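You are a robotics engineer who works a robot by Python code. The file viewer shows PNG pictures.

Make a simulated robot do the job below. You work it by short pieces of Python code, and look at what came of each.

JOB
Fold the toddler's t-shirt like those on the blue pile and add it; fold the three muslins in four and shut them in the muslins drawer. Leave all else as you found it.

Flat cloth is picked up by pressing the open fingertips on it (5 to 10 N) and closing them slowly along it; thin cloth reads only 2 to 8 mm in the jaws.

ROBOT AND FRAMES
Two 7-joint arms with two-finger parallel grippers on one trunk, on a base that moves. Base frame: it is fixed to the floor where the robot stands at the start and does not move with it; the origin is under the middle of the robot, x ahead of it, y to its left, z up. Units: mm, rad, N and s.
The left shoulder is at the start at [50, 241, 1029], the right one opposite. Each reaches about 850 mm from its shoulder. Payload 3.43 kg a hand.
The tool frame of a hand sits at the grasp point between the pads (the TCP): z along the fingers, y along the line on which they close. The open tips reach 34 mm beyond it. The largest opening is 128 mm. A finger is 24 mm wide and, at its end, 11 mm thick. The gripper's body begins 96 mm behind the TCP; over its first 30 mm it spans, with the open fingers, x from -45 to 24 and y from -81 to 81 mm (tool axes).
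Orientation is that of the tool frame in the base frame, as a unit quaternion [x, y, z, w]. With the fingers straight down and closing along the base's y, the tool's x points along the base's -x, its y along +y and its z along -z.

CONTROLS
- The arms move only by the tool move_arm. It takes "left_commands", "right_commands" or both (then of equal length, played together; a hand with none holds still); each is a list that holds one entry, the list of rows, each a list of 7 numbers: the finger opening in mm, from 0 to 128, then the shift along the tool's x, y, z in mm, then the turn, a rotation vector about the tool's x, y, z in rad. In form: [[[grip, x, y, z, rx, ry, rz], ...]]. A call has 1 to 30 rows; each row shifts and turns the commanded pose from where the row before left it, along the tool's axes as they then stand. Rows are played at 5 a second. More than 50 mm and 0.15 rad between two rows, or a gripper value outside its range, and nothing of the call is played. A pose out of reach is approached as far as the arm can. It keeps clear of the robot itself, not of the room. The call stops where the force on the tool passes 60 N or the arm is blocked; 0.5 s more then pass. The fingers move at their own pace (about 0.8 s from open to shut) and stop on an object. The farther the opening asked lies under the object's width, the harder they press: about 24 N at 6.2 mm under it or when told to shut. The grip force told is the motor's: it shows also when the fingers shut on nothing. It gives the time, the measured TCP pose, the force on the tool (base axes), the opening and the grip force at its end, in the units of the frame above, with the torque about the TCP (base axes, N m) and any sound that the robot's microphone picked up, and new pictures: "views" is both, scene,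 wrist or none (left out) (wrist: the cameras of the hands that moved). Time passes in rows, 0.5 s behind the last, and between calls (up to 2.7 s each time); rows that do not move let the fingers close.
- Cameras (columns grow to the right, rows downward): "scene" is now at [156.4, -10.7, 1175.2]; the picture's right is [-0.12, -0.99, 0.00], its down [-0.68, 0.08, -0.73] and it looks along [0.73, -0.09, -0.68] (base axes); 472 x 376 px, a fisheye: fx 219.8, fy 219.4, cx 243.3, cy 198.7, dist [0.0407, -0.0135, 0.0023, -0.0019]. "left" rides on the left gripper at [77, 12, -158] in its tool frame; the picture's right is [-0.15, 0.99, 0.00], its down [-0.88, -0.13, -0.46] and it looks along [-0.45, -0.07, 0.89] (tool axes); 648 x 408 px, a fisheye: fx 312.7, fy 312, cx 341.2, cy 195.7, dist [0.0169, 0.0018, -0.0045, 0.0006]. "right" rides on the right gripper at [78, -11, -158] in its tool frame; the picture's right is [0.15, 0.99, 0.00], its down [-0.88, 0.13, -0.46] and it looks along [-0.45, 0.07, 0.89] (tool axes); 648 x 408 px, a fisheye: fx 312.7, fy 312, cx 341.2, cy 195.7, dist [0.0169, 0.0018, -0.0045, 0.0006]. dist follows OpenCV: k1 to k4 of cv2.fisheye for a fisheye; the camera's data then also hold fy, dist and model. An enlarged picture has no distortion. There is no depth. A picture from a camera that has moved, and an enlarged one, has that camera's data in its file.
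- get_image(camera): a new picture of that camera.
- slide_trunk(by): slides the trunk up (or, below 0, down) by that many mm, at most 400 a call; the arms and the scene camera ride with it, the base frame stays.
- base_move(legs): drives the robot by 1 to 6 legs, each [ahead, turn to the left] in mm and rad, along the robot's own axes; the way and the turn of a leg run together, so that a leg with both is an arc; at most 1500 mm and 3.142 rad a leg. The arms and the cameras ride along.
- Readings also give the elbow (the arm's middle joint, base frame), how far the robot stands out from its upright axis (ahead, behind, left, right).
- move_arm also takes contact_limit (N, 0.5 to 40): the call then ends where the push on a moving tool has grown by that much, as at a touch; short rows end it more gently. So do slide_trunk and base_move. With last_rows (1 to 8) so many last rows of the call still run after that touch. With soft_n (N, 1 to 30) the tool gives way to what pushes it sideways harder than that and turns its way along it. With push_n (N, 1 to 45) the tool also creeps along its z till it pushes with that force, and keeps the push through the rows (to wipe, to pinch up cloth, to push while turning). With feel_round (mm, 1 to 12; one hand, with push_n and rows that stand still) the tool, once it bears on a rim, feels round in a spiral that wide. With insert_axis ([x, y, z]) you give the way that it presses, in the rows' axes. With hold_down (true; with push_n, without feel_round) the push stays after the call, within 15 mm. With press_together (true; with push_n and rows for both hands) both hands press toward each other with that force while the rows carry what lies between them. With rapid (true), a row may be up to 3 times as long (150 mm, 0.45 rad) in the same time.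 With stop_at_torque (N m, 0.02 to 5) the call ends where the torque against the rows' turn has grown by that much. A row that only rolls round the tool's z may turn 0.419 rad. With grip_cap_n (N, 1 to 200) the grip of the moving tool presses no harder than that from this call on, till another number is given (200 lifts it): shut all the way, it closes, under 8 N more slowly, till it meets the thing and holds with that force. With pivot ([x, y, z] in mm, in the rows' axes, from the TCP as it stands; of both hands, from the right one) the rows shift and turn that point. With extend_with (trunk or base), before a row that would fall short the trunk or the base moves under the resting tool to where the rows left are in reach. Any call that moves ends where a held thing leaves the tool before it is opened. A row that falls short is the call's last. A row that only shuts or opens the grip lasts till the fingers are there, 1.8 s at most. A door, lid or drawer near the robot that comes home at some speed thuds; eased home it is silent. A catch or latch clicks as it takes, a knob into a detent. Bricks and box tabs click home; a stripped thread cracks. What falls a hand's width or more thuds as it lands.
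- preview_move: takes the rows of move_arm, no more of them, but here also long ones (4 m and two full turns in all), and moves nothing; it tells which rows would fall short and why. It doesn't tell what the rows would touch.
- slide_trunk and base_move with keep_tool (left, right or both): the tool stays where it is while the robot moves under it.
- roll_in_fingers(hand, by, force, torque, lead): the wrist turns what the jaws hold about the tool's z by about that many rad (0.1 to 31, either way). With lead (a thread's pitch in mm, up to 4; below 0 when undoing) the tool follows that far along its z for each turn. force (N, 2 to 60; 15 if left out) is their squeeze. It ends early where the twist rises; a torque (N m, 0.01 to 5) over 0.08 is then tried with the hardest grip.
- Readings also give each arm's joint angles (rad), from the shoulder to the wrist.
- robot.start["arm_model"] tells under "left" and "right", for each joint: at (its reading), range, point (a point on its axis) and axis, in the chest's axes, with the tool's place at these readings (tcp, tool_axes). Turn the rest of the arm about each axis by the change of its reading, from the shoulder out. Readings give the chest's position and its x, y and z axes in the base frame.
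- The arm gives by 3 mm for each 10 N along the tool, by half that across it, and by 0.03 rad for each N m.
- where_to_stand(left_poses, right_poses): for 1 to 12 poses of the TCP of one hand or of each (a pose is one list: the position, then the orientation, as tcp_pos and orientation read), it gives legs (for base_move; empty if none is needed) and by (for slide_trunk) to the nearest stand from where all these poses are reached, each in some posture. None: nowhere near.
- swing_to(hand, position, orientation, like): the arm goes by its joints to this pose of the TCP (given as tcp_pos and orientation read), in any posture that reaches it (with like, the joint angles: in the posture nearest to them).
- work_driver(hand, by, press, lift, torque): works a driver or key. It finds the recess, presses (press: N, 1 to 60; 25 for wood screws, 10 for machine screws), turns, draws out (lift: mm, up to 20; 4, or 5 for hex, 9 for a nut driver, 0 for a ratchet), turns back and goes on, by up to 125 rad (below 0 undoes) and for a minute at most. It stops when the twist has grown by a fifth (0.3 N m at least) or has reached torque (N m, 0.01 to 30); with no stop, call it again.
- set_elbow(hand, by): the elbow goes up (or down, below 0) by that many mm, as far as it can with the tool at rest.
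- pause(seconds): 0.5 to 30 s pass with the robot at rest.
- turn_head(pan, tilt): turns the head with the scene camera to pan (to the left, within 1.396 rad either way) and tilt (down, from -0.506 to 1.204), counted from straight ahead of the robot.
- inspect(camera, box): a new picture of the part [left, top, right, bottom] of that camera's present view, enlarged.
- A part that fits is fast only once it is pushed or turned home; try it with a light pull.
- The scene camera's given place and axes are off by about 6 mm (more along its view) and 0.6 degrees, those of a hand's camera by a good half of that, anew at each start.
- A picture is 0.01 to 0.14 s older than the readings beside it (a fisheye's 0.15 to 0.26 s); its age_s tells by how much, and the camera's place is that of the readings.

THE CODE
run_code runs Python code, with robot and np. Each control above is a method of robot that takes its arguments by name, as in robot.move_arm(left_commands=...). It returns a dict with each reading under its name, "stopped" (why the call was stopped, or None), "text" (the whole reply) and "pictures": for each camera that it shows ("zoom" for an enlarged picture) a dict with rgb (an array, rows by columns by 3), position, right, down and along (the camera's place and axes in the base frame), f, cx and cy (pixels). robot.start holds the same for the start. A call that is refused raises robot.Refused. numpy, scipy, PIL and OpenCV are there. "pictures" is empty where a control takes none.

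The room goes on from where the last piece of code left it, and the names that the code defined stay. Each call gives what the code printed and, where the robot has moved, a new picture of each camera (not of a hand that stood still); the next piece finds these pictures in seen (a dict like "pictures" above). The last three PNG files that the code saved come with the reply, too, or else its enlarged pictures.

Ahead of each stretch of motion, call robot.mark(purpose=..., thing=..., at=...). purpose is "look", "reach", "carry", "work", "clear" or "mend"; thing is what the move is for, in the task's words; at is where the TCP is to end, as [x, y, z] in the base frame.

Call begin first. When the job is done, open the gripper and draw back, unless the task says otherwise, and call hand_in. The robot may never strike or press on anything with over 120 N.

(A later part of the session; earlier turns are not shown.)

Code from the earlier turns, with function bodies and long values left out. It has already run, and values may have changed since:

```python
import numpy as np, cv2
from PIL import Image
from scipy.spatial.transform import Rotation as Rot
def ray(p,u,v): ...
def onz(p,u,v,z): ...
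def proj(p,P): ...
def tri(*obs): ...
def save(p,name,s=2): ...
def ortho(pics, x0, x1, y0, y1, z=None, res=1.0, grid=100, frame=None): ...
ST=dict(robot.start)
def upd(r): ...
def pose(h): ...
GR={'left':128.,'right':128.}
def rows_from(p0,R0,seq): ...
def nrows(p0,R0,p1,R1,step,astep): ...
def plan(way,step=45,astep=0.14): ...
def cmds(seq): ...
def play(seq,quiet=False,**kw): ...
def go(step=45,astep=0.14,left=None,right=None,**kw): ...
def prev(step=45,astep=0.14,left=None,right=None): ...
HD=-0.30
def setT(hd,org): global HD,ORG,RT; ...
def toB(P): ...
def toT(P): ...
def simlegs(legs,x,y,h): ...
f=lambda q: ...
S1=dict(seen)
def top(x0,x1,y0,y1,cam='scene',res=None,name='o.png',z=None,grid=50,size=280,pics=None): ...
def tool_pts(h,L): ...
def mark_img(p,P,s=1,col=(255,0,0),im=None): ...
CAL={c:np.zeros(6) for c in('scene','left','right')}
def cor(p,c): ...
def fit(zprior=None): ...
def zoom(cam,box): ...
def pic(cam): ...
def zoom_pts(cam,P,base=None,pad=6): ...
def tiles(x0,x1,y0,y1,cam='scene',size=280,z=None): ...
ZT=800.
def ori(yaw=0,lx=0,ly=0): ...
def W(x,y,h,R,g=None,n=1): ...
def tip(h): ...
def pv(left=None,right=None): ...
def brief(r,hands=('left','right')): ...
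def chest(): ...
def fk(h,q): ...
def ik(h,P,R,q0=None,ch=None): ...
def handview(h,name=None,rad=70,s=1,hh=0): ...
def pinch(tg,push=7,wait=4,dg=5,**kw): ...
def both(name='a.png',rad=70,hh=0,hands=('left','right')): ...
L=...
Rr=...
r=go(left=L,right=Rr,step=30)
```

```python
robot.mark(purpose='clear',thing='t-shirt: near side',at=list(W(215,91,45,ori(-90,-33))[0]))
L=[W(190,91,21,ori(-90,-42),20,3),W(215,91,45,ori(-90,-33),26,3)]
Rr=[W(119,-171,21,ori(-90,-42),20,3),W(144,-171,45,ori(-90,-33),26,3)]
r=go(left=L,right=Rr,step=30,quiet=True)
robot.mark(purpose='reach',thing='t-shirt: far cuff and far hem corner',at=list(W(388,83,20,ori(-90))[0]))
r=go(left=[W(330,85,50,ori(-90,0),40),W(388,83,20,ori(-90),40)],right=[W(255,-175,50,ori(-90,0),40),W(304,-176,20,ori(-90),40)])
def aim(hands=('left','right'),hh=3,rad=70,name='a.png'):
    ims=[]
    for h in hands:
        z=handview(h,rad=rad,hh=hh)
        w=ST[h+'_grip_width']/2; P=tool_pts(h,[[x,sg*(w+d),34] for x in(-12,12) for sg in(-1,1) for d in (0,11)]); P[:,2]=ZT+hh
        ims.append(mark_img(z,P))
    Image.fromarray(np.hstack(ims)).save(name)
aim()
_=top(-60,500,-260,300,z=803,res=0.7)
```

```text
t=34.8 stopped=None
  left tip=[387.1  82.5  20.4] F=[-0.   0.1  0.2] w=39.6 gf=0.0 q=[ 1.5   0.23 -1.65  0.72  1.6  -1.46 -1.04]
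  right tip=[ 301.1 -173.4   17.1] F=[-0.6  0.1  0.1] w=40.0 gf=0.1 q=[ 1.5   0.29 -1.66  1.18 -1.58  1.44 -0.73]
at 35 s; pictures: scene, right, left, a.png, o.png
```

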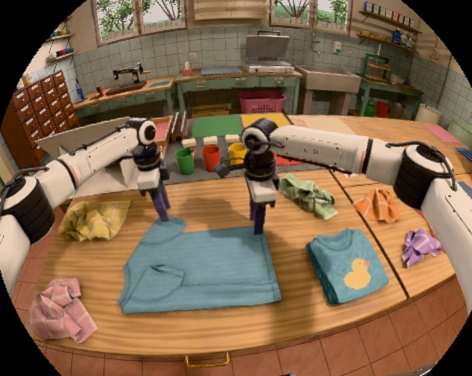

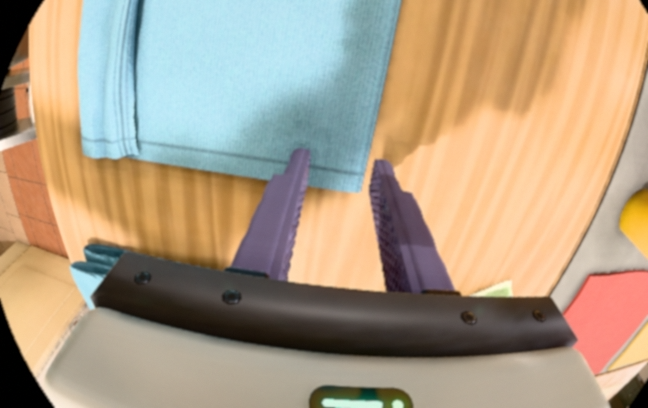

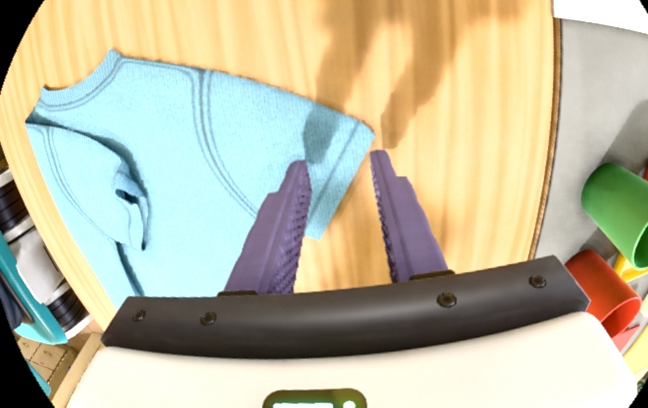

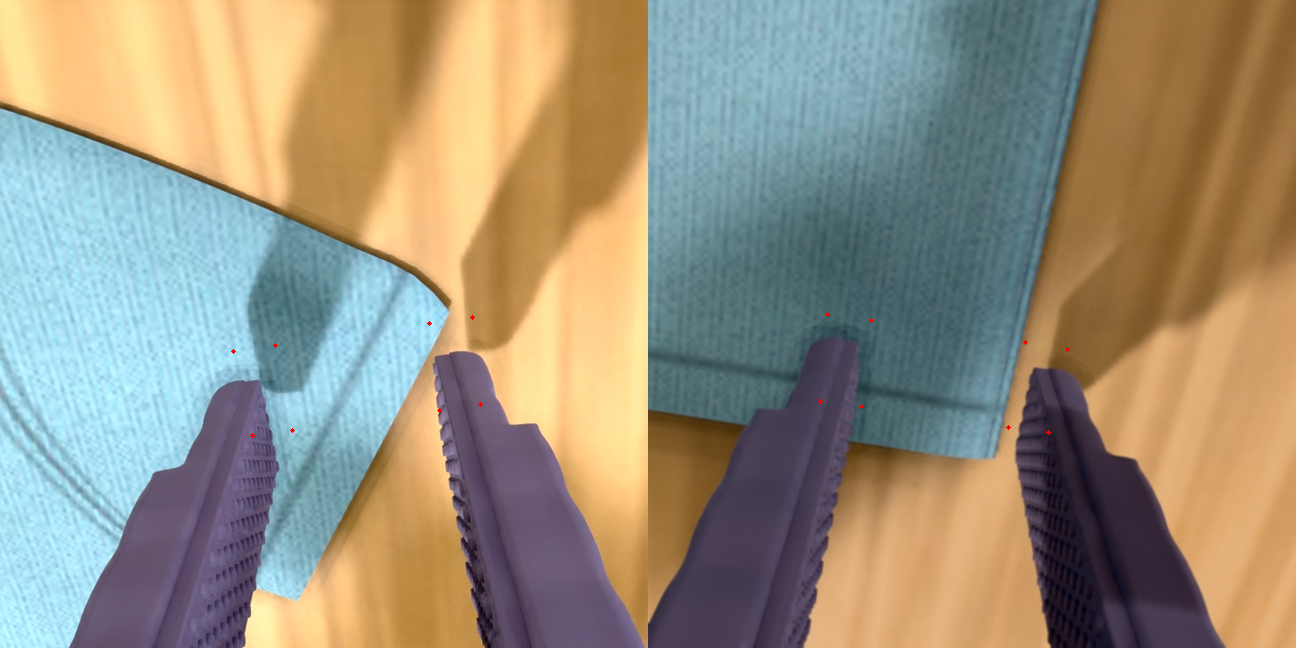

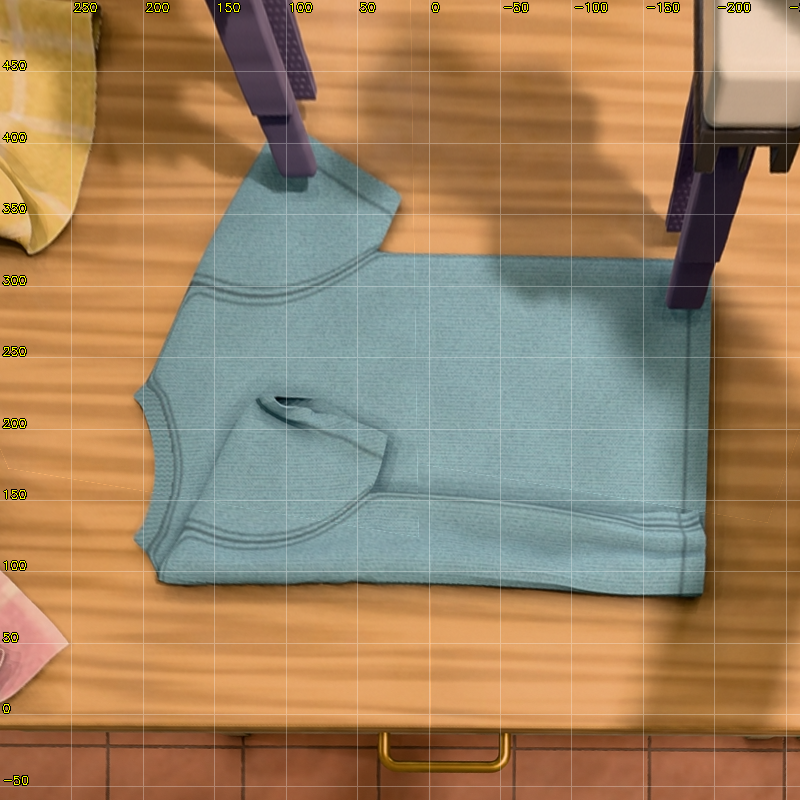

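```python
robot.mark(purpose='work',thing='t-shirt: pinch the far side',at=list(W(389,83,0,ori(-90))[0]))
r=pinch({'left':(389,84,7,ori(-90)),'right':(303,-175,7,ori(-90))},wait=3)
_=both()
_=top(-60,500,-260,300,z=803,res=0.7)
```

```text
t=38.7 stopped=None
  left tip=[389.4  83.1   1.6] F=[-0.7 -0.4  7.1] w=3.4 gf=23.6 q=[ 1.47  0.22 -1.65  0.68  1.58 -1.43 -1.06]
  right tip=[ 303.8 -174.9    2.8] F=[-0.4  0.3  5.9] w=4.4 gf=23.7 q=[ 1.48  0.28 -1.68  1.16 -1.6   1.42 -0.72]
at 39 s; pictures: scene, right, left, a.png, o.png
```

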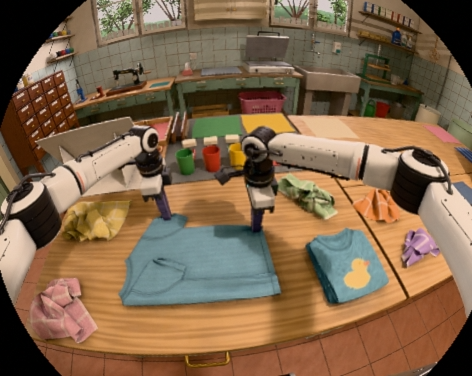

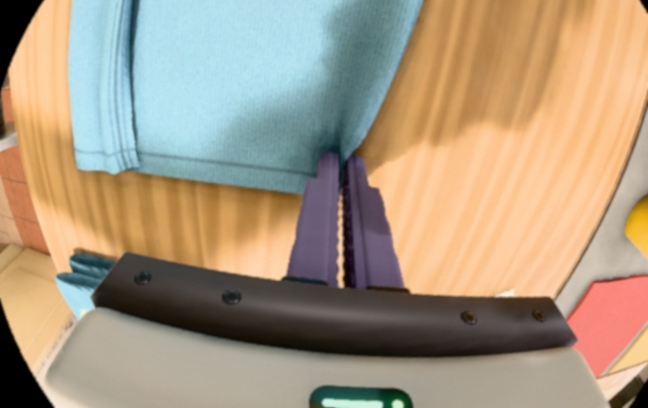

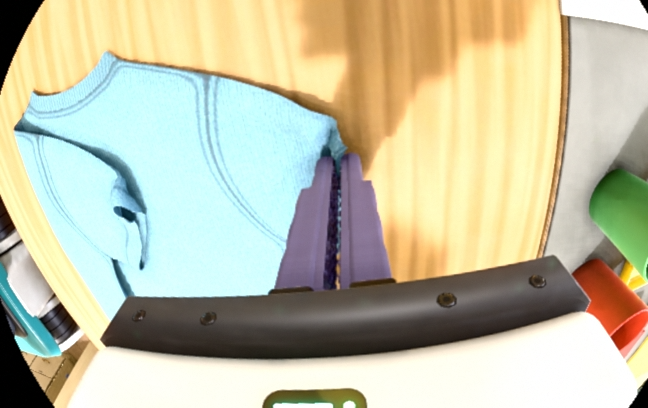

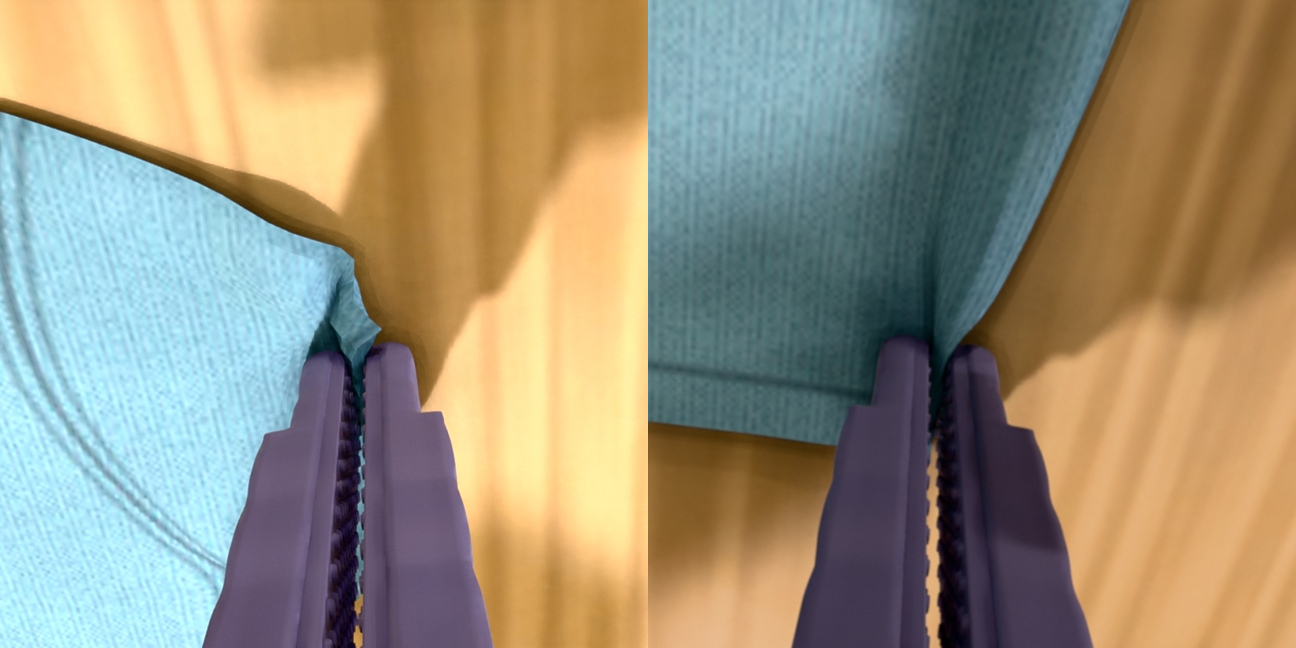

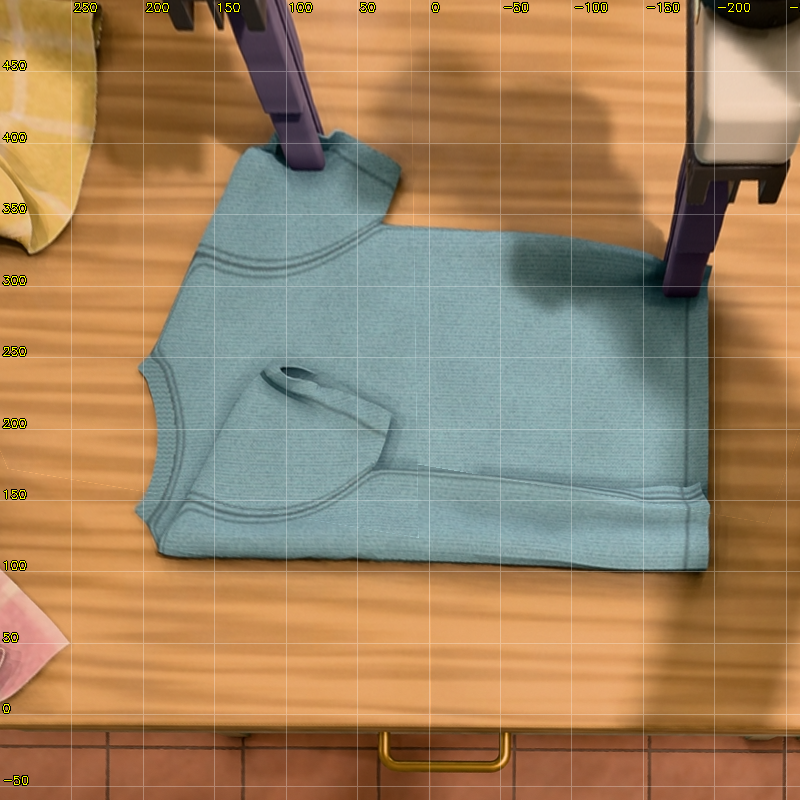

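```python
L=[W(384,83,22,ori(-90,3),0,2),W(348,83,68,ori(-90,12),0,3),W(280,84,88,ori(-90,24),0,4),W(214,85,60,ori(-90,36),0,4),W(175,86,23,ori(-90,45),0,4)]
Rr=[W(300,-175,14,ori(-90,3),0,2),W(289,-175,28,ori(-90,12),0,3),W(268,-175,36,ori(-90,24),0,4),W(246,-175,29,ori(-90,36),0,4),W(232,-175,17,ori(-90,45),0,4)]
_=pv(left=L,right=Rr)
```

```text
every row is in reach
at 39 s; pictures: scene
```

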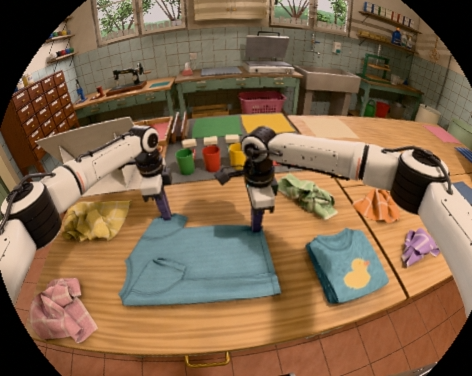

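```python
robot.mark(purpose='work',thing='t-shirt: fold the far side in',at=list(L[-1][0]))
r=go(left=L,right=Rr,step=30)
_=both()
_=top(-60,500,-260,300,z=803,res=0.7)
```

```text
t=42.7 stopped=None
  left tip=[175.2  85.2  17. ] F=[0.6 0.5 1.2] w=3.4 gf=23.7 q=[ 1.35  0.75 -2.04  2.47  0.23 -1.62  0.38]
  right tip=[ 234.  -174.9   12.4] F=[0.6 1.  1.1] w=4.0 gf=23.7 q=[ 1.42  0.54 -1.97  2.18 -2.76  1.44  0.3 ]
at 43 s; pictures: scene, right, left, a.png, o.png
```

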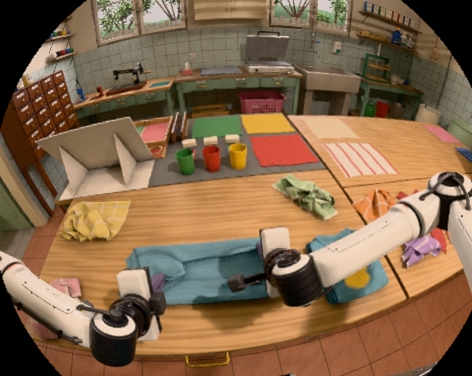

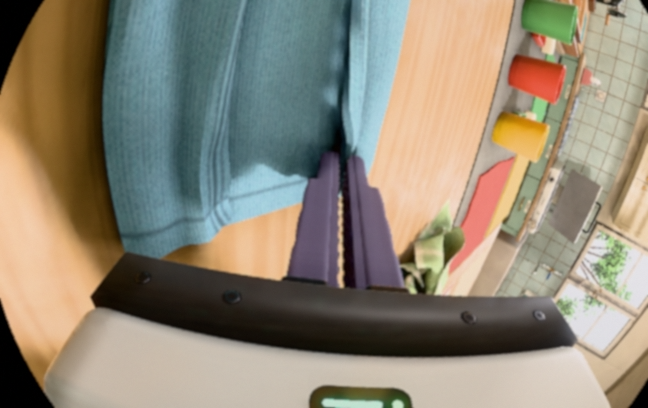

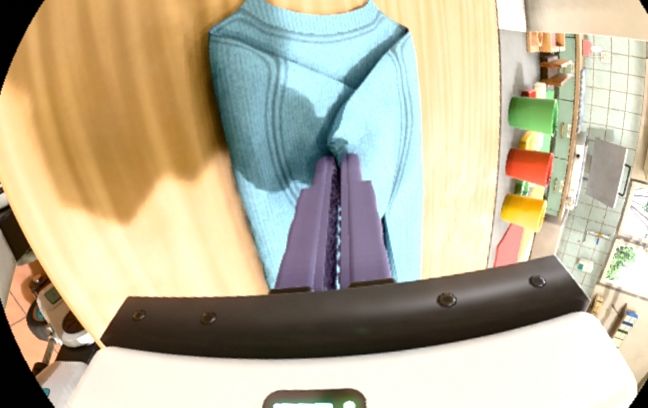

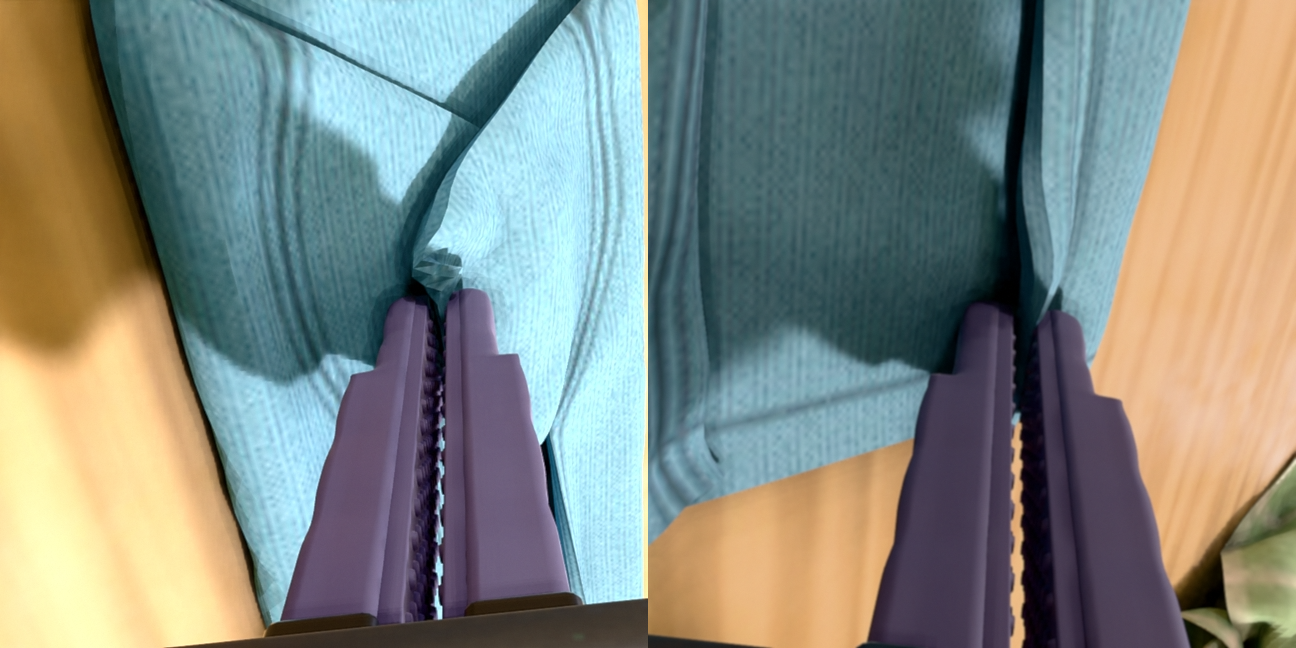

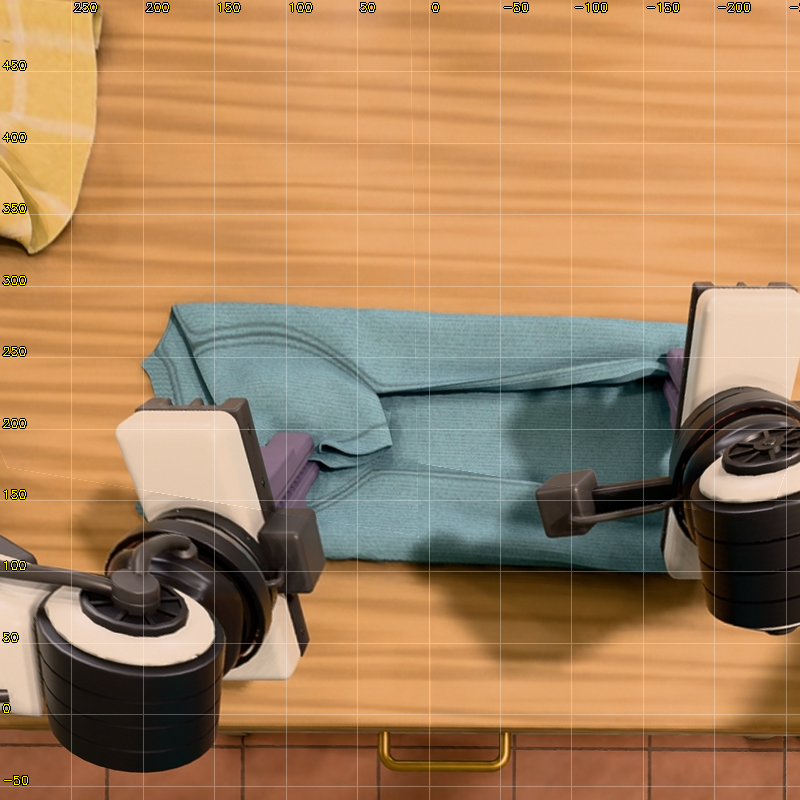

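```python
robot.mark(purpose='clear',thing='t-shirt: far side',at=list(W(150,110,70,ori(-90,25))[0]))
L=[W(172,85,24,ori(-90,45),20,3),W(152,86,48,ori(-90,36),26,3),W(160,125,90,ori(-105,20),40)]
Rr=[W(231,-175,19,ori(-90,45),20,3),W(207,-175,43,ori(-90,36),26,3),W(175,-150,90,ori(-105,20),40)]
r=go(left=L,right=Rr,step=30)
_=top(0,400,-260,260,z=808,res=0.55)
_=top(60,330,40,260,cam='left',z=808,res=0.4,name='b.png',grid=20)
```

```text
t=44.9 stopped=None
  left tip=[166.2  84.1  32.8] F=[-0.4 -0.1  1. ] w=24.3 gf=0.0 q=[ 1.4   0.77 -1.97  2.51  0.38 -1.62  0.34]
  right tip=[ 213.3 -176.    35.6] F=[ 0.2  0.5 -0.1] w=23.8 gf=0.0 q=[ 1.48  0.57 -1.88  2.25 -2.53  1.46  0.23]
  left hand out of reach, approached as far as the arm can: row 5 (row 5: joint 4 at its end (1 is at the shoulder); short by 12.0 mm and 0.052 rad)
at 45 s; pictures: scene, right, left, o.png, b.png
```

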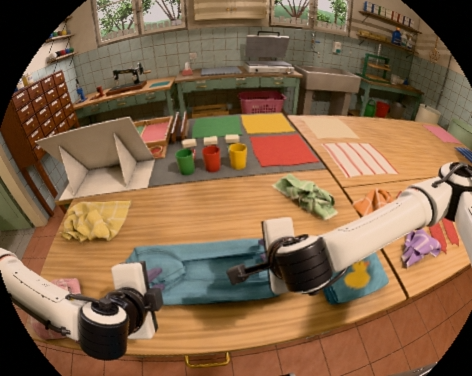

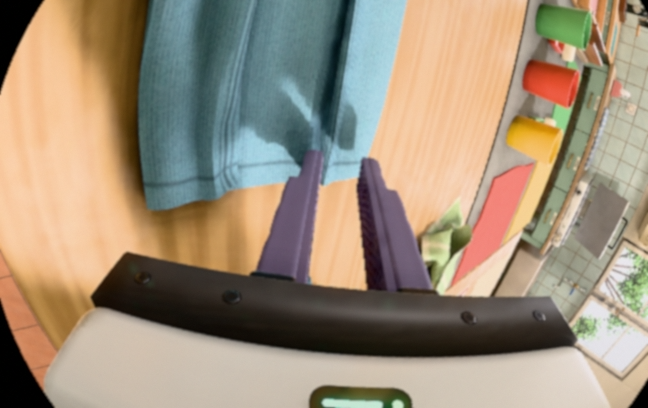

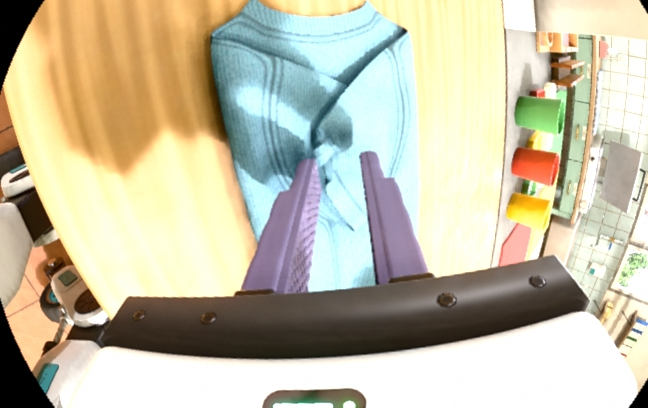

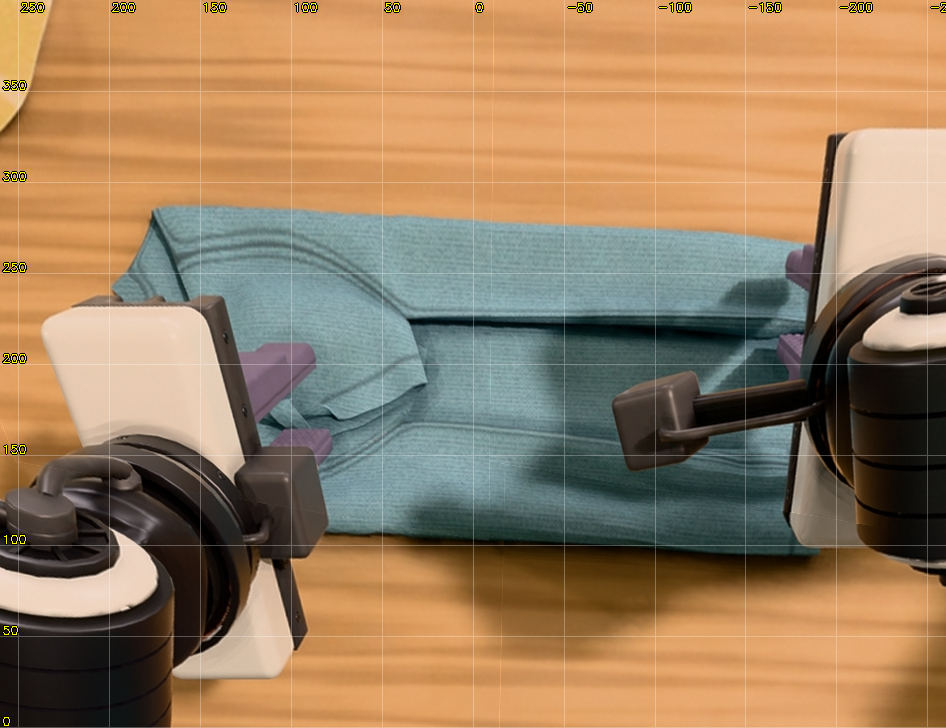

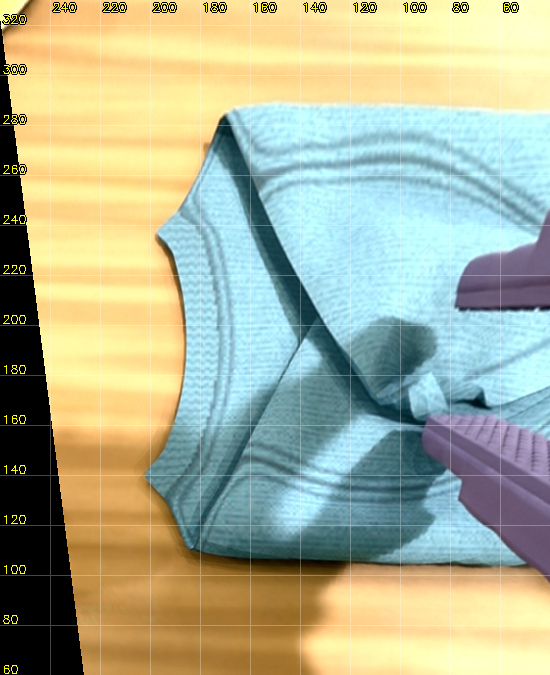

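```python
L0=[W(185,100,60,ori(-100,30),40),W(264,164,30,ori(-178,0),50)]
R0=[W(200,-150,70,ori(-100,30),40),W(135,60,70,ori(-160,14),50),W(128,178,30,ori(-178,10),50)]
L0=[L0[0],W(245,150,55,ori(-155,8),48),L0[1]]
L1=[W(264,164,0,ori(-178,0)),W(262,120,70,ori(-178,0,3)),W(256,0,100,ori(-178,0,8)),W(250,-120,70,ori(-178,0,12)),W(248,-165,20,ori(-178,0,12))]
R1=[W(128,178,0,ori(-178,10)),W(126,134,70,ori(-178,14,3)),W(120,10,100,ori(-178,16,8)),W(114,-120,70,ori(-178,16,12)),W(112,-170,20,ori(-178,16,12))]
L2=[W(248,-175,10,ori(-178,0,0)),W(220,-200,200,ori(-170,0,-5)),W(80,-312,220,ori(-90,5,-12)),W(210,-312,45,ori(-90,12,-12))]
R2=[W(112,-175,10,ori(-178,10,0)),W(85,-215,200,ori(-170,12,0)),W(80,-448,220,ori(-90,5,10)),W(210,-448,45,ori(-90,12,10))]
_=pv(left=L0+L1,right=R0+R1)
_=pv(left=L0[:1]+L2,right=R0[:1]+R2)
```

```text
left hand would fall short: row 8 (row 8: the arm would meet the robot's body; short by 25.0 mm and 0.0 rad; no clear posture reaches the last pose from here; it does with the base 100.0 mm ahead and 0.0 to the left; it does with the tool turned by [-0.07, -0.244, -0.052] rad about the base axes; with extend_with the robot looks for a place from which the rows are in reach)
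right hand would fall short: row 3, 4, 5 (row 3: the arm would meet the robot's body; short by 91.0 mm and 0.227 rad; another posture of the arm reaches the last pose; with extend_with the robot looks for a place from which the rows are in reach)
left hand would fall short: row 4, 5 (row 4: the arm would meet the robot's body; short by 30.0 mm and 0.244 rad; no clear posture reaches the last pose from here; it does with the tool turned by [-0.244, 0.07, -0.052] rad about the base axes; with extend_with the robot looks for a place from which the rows are in reach)
at 45 s; pictures: scene
```

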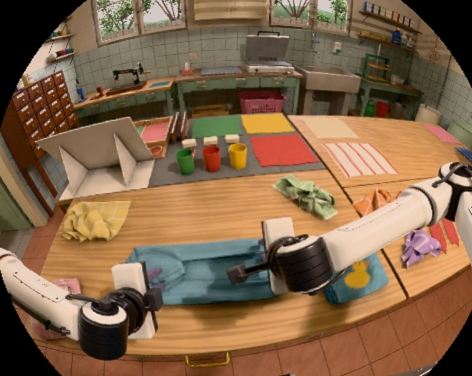

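```python
def pvq(left=None,right=None):
    way={h:w for h,w in (('left',left),('right',right)) if w is not None}
    r=robot.preview_move(**cmds(plan(way,1e4,10))); return r['text']
def sh(t):
    import re
    return ' | '.join(re.sub(r'; with extend_with.*','',l)[:210] for l in t.split('\n'))
park_l=W(250,400,100,ori(-90)); park_r=W(150,-500,100,ori(-90))
for x,lx in((128,0),(128,12),(200,0),(264,0),(264,12)):
    for y in (40,80,120,160):
        t=pvq(left=[park_l,park_l,park_l],right=[W(220,-170,60,ori(-90,10)),W(x,y-60,30,ori(-150,lx)),W(x,y,5,ori(-178,lx))])
        print('R',x,lx,y,sh(t)[:130])
        if 'every' not in t: break
```

```text
R 128 0 40 every row is in reach
R 128 0 80 every row is in reach
R 128 0 120 right hand would fall short: row 3 (row 3: the arm would meet the robot's body; short by 31.0 mm and 0.244 rad; no clear posture r
R 128 12 40 every row is in reach
R 128 12 80 every row is in reach
R 128 12 120 right hand would fall short: row 3 (row 3: the arm would meet the robot's body; short by 30.0 mm and 0.227 rad; no clear posture r
R 200 0 40 every row is in reach
R 200 0 80 right hand would fall short: row 3 (row 3: the arm would meet the robot's body; short by 9.0 mm and 0.07 rad; no clear posture rea
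R 264 0 40 right hand would fall short: row 3 (row 3: the arm would meet the robot's body; short by 6.0 mm and 0.052 rad; no clear posture re
R 264 12 40 every row is in reach
R 264 12 80 right hand would fall short: row 3 (row 3: the arm would meet the robot's body; short by 14.0 mm and 0.122 rad; no clear posture r
at 45 s; pictures: scene
```

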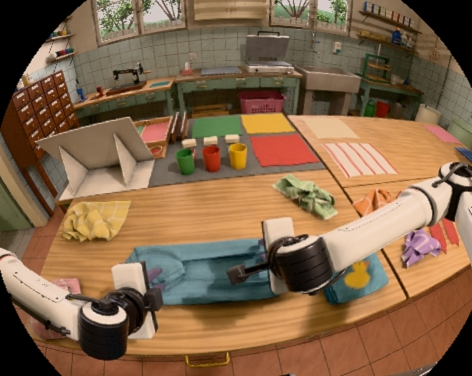

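```python
import os
fs=sorted(os.listdir('.')); print([f for f in fs if 'zoom' not in f][:60])
f=[f for f in fs if f.endswith('left.png')]
print(f, Image.open(f[-1]).info if f else None)
a=cor(S1['left'],CAL['left']); b=cor(S1['right'],CAL['right'])
Image.fromarray(np.vstack([cv2.resize(a['rgb'][:130,0:320],None,fx=3.5,fy=3.5,interpolation=cv2.INTER_CUBIC),cv2.resize(b['rgb'][:130,328:648],None,fx=3.5,fy=3.5,interpolation=cv2.INTER_CUBIC)])).save('a.png')
```

```text
['.link', '.mark', '.new', '.shown', 'a.png', 'b.png', 'c.png', 'now.json', 'o.png', 'pics', 'pile.png', 'pile_r.png', 'printed.txt']
[] None
at 45 s; pictures: a.png
```

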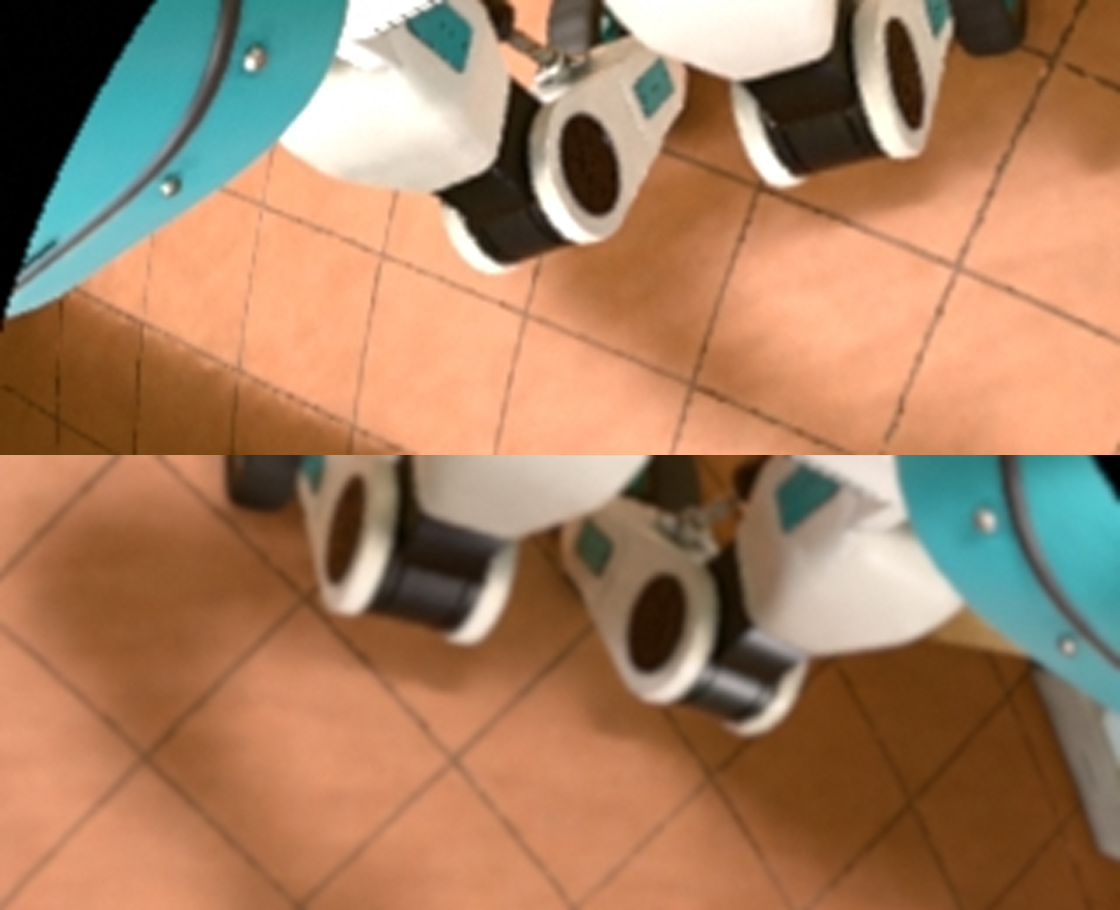

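```python
def rob(X,x=70.7,y=6.0,h=0.294): return Rot.from_euler('z',-h).apply(X-np.array([x,y,0])).round()
for nm,pa,pb in [('R knee inner',(597,240),(468,640-455)),('R knee outer',(492,270),(345,612-455)),('L knee inner',(785,183),(660,702-455)),('L knee outer',(902,155),(748,732-455)),('chest stud R',(170,187),(985,520-455)),('chest stud L',(254,60),(1068,647-455)),('R thigh',(470,185),(470,530-455)),('L thigh',(780,75),(815,655-455))]:
    X,e=tri((a,pa[0]/3.5,pa[1]/3.5),(b,328+pb[0]/3.5,pb[1]/3.5)); print(nm,rob(X),np.round(e,1))
```

```text
R knee inner [172. -72. 421.] [5.2 5.2]
R knee outer [ 171. -170.  429.] [1.5 1.5]
L knee inner [174.  94. 430.] [3.6 3.6]
L knee outer [174. 183. 431.] [4.4 4.4]
chest stud R [ 91. -32. 859.] [16.5 16.5]
chest stud L [ 91.  46. 859.] [10.8 10.8]
R thigh [ 106. -118.  505.] [6. 6.]
L thigh [111. 145. 541.] [5.4 5.4]
at 45 s; pictures: none, as the robot has not moved
```

```python
def rstate():
    x,y,h=ST['robot x, y, heading']; t=toT([x,y,0]); return t[0],t[1],np.degrees(h-HD)
def virt(ws,hd,pos=None):
    """targets as they would be seen if the robot had heading hd (deg, table frame) and stood at pos"""
    x,y,h=ST['robot x, y, heading']; c=np.array([x,y,0]); c2=c if pos is None else toB([pos[0],pos[1],0])
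    Q=Rot.from_euler('z',h-(HD+np.radians(hd)))
    return [(c+Q.apply(w[0]-c2),Q*w[1])+tuple(w[2:]) for w in ws]
def pvv(hd,left,right,pos=None,pre=None):
    pl,pr=pre or ([],[])
    print(hd,sh(pvq(left=pl+virt(left,hd,pos),right=pr+virt(right,hd,pos))))
pre=([W(200,110,70,ori(-100,25),40)],[W(220,-150,70,ori(-100,25),40)])
La=[W(245,170,55,ori(-155,8),48),W(264,164,30,ori(-178,0),50),W(264,164,0,ori(-178,0)),W(262,120,70,ori(-178,0,3)),W(256,0,100,ori(-178,0,8)),W(256,-20,100,ori(-178,0,8))]
Ra=[W(135,20,70,ori(-160,14),50),W(128,178,30,ori(-178,10),50),W(128,178,0,ori(-178,10)),W(126,134,70,ori(-178,14,3)),W(120,10,100,ori(-178,16,8)),W(120,-15,100,ori(-178,16,8))]
for hd in(12,16,20): pvv(hd,La,Ra,pre=pre)
Lb=[W(256,50,100,ori(-178,0,8)),W(256,-20,100,ori(-178,0,8)),W(250,-120,70,ori(-178,0,20)),W(248,-165,20,ori(-178,0,25))]+L2
Rb=[W(120,-150,100,ori(-178,16,8)),W(120,-15,100,ori(-178,16,8)),W(114,-120,70,ori(-178,16,20)),W(112,-170,20,ori(-178,16,25))]+R2
for hd in(-14,-18,-22): pvv(hd,Lb,Rb,pre=pre)
```

```text
12 every row is in reach
16 every row is in reach
20 left hand would fall short: row 6, 7 (row 6: the arm would meet the robot's body; short by 14.0 mm and 0.017 rad; no clear posture reaches the last pose from here; it does with the tool turned by [-0.157, -0.20
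-14 every row is in reach
-18 every row is in reach
-22 every row is in reach
at 45 s; pictures: scene
```

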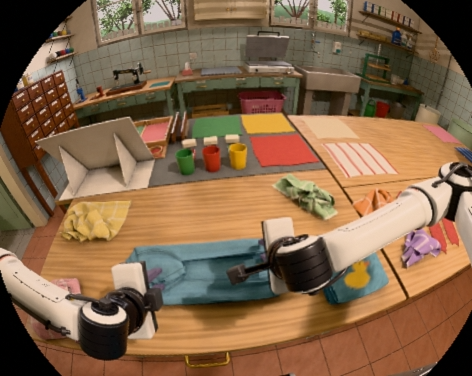

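```python
def turn_to(hd,**kw):
    d=np.radians(hd-rstate()[2]); r=upd(robot.base_move(legs=[[0,float(d)]],**kw)); print('turn',r['stopped'],np.round(rstate(),1)); return r
robot.mark(purpose='reach',thing='t-shirt: both shoulders',at=list(W(264,164,30,ori(-178,0))[0]))
r=go(left=[W(245,50,75,ori(-135,15),46)],right=[W(185,-120,75,ori(-135,20),46)],quiet=True)
r=turn_to(13)
print(tip('left'),tip('right'))
L=[W(264,164,30,ori(-178,0),48)]; Rr=[W(128,178,30,ori(-178,10),50)]
t=pvq(left=L,right=Rr); print(t)
if 'every' in t:
    r=go(left=L,right=Rr)
    aim(hh=6)
```

```text
turn None [-246.6  -61.    13.1]
[196.90828154 178.29712424  75.56259185] [186.27355733  -2.5358729   73.14955571]
right hand would fall short: row 1 (row 1: the arm would meet the other arm; short by 95.0 mm and 0.489 rad; no clear posture reaches the last pose from here; it does with the base 100.0 mm ahead and 0.0 to the left; it does with the tool turned by [0.244, -0.07, 0.052] rad about the base axes; with extend_with the robot looks for a place from which the rows are in reach)
at 48 s; pictures: scene, right, left
```

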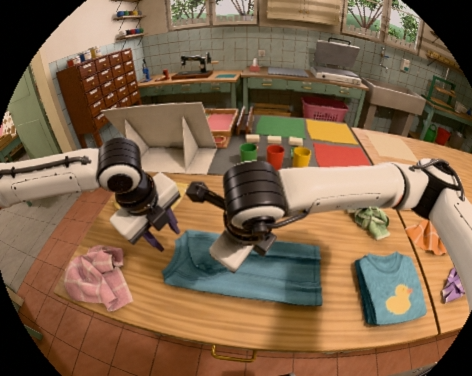

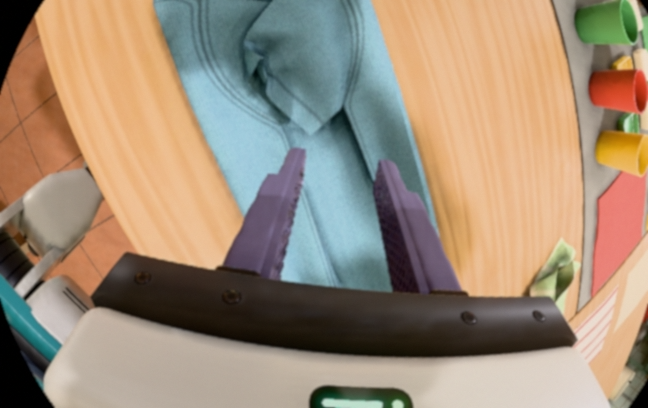

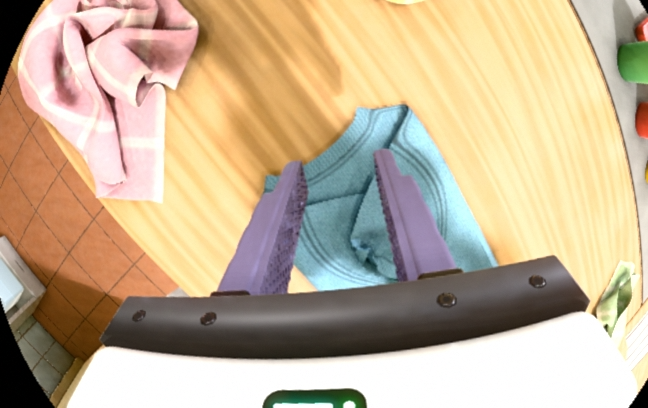

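```python
for lx in (10,14):
  for mid in ((135,40),(125,80)):
    L=[W(262,168,50,ori(-172,0),48),W(264,164,30,ori(-178,0),48)]; Rr=[W(*mid,60,ori(-165,18),50),W(128,178,30,ori(-178,lx),50)]
    print(lx,mid,sh(pvq(left=L,right=Rr)))
    print('  fine',sh(robot.preview_move(**cmds(plan({'left':L,'right':Rr})))['text']))
_=top(0,400,-260,260,z=808,res=0.55)
```

```text
10 (135, 40) every row is in reach
  fine every row is in reach
10 (125, 80) every row is in reach
  fine every row is in reach
14 (135, 40) every row is in reach
  fine every row is in reach
14 (125, 80) every row is in reach
  fine every row is in reach
at 48 s; pictures: scene, o.png
```

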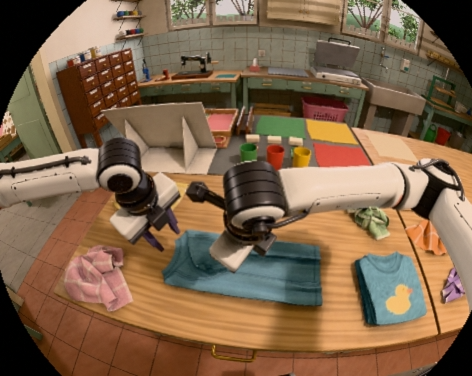

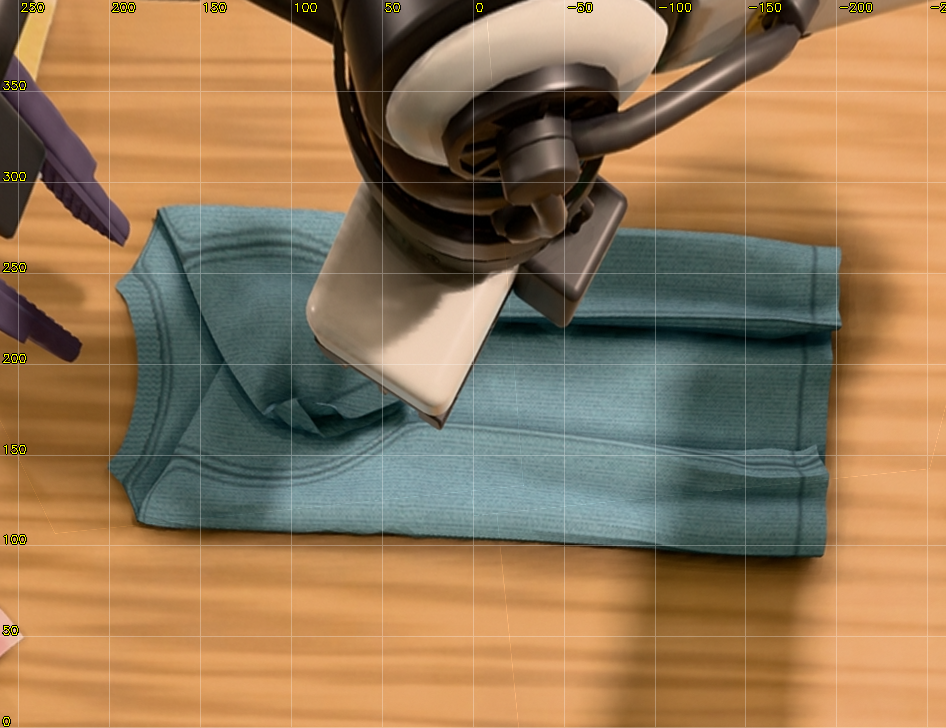

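```python
L=[W(262,168,50,ori(-172,0),48),W(265,163,28,ori(-178,0),48)]; Rr=[W(135,60,60,ori(-165,18),50),W(129,177,28,ori(-178,10),50)]
robot.mark(purpose='reach',thing='t-shirt: both shoulders',at=list(L[-1][0]))
r=go(left=L,right=Rr)
aim(hh=6)
```

```text
t=50.8 stopped=None
  left tip=[266.7 163.9  28.6] F=[-0.5 -0.1  0.5] w=47.1 gf=0.1 q=[ 1.59  0.33 -1.78  1.23  1.66 -1.39 -2.44]
  right tip=[126.7 178.2  24.3] F=[-0.  -0.2 -0.1] w=49.5 gf=0.1 q=[ 1.37 -0.28 -1.55  1.24 -1.95  1.62  1.7 ]
at 51 s; pictures: scene, right, left, a.png
```

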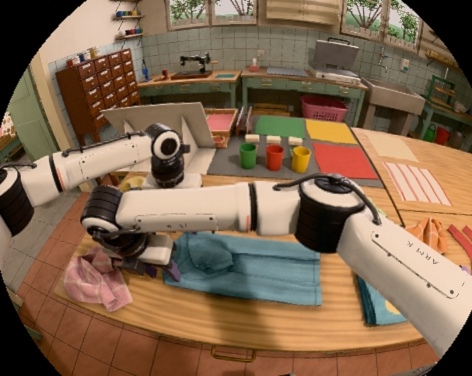

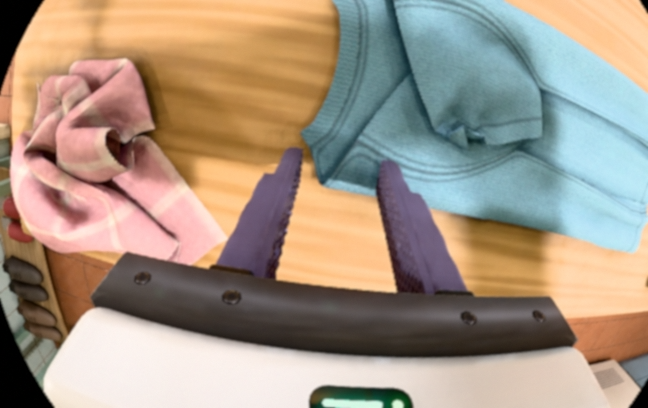

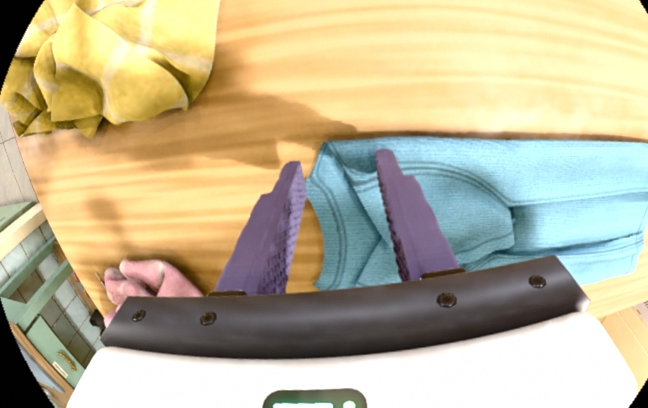

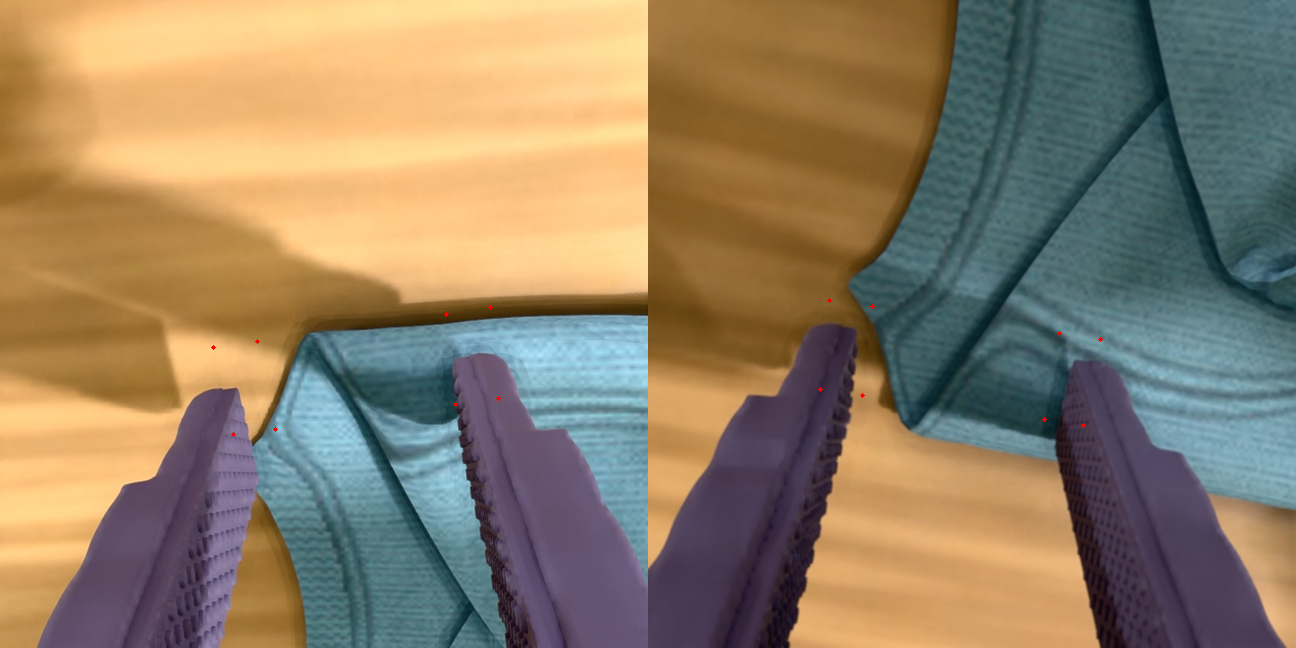

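```python
OFF={'left':np.zeros(3),'right':np.zeros(3)}
def cmds(seq):
    out={}
    for h,s in seq.items():
        p,R=pose(h); out[h+'_commands']=[rows_from(p+OFF[h],R,s)]
    return out
def play(seq,quiet=False,**kw):
    n=len(next(iter(seq.values()))); r=None
    for i in range(0,n,30):
        part={h:s[i:i+30] for h,s in seq.items()}
        r=upd(robot.move_arm(**cmds(part),**kw))
        for h in part:
            GR[h]=part[h][-1][0]; OFF[h]=np.zeros(3)
            if 'push_n' in kw: OFF[h]=pose(h)[1].apply([0,0,4.0])
        if r['stopped'] or 'out of reach' in r['text']: quiet=False; break
    if not quiet: brief(r,list(seq))
    return r
robot.mark(purpose='work',thing='t-shirt: pinch both shoulders',at=list(W(262,165,0,ori(-178))[0]))
r=pinch({'left':(262,165,11,ori(-178)),'right':(128,178,12,ori(-178,10))},wait=4,push=8)
print(r['left_grip_width'],r['right_grip_width'])
if min(r['left_grip_width'],r['right_grip_width'])>1.5:
    robot.mark(purpose='work',thing='t-shirt: fold it in half',at=list(W(261,150,40,ori(-178))[0]))
    r=go(left=[W(261,152,40,ori(-178,0,2),0,3)],right=[W(127,165,40,ori(-178,12,2),0,3)])
_=both(hh=20,rad=90)
```

```text
t=59.3 stopped=None
  left tip=[262.2 163.5   3.7] F=[-0.2 -2.1  8. ] w=6.7 gf=11.8 q=[ 1.55  0.34 -1.78  1.24  1.62 -1.35 -2.43]
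  right tip=[130.2 177.8   6.5] F=[ 0.5 -0.3  8.1] w=3.8 gf=23.6 q=[ 1.34 -0.26 -1.57  1.24 -1.98  1.57  1.7 ]
6.7 3.8
t=60.4 stopped=None
  left tip=[260.4 154.9  40.5] F=[-1.2 -0.5 -0.4] w=6.2 gf=10.2 q=[ 1.61  0.3  -1.76  1.27  1.63 -1.44 -2.38]
  right tip=[125.8 166.6  39.6] F=[ 0.7  0.3 -0.2] w=3.7 gf=24.5 q=[ 1.4  -0.21 -1.53  1.39 -1.96  1.63  1.77]
at 60 s; pictures: scene, right, left, a.png
```

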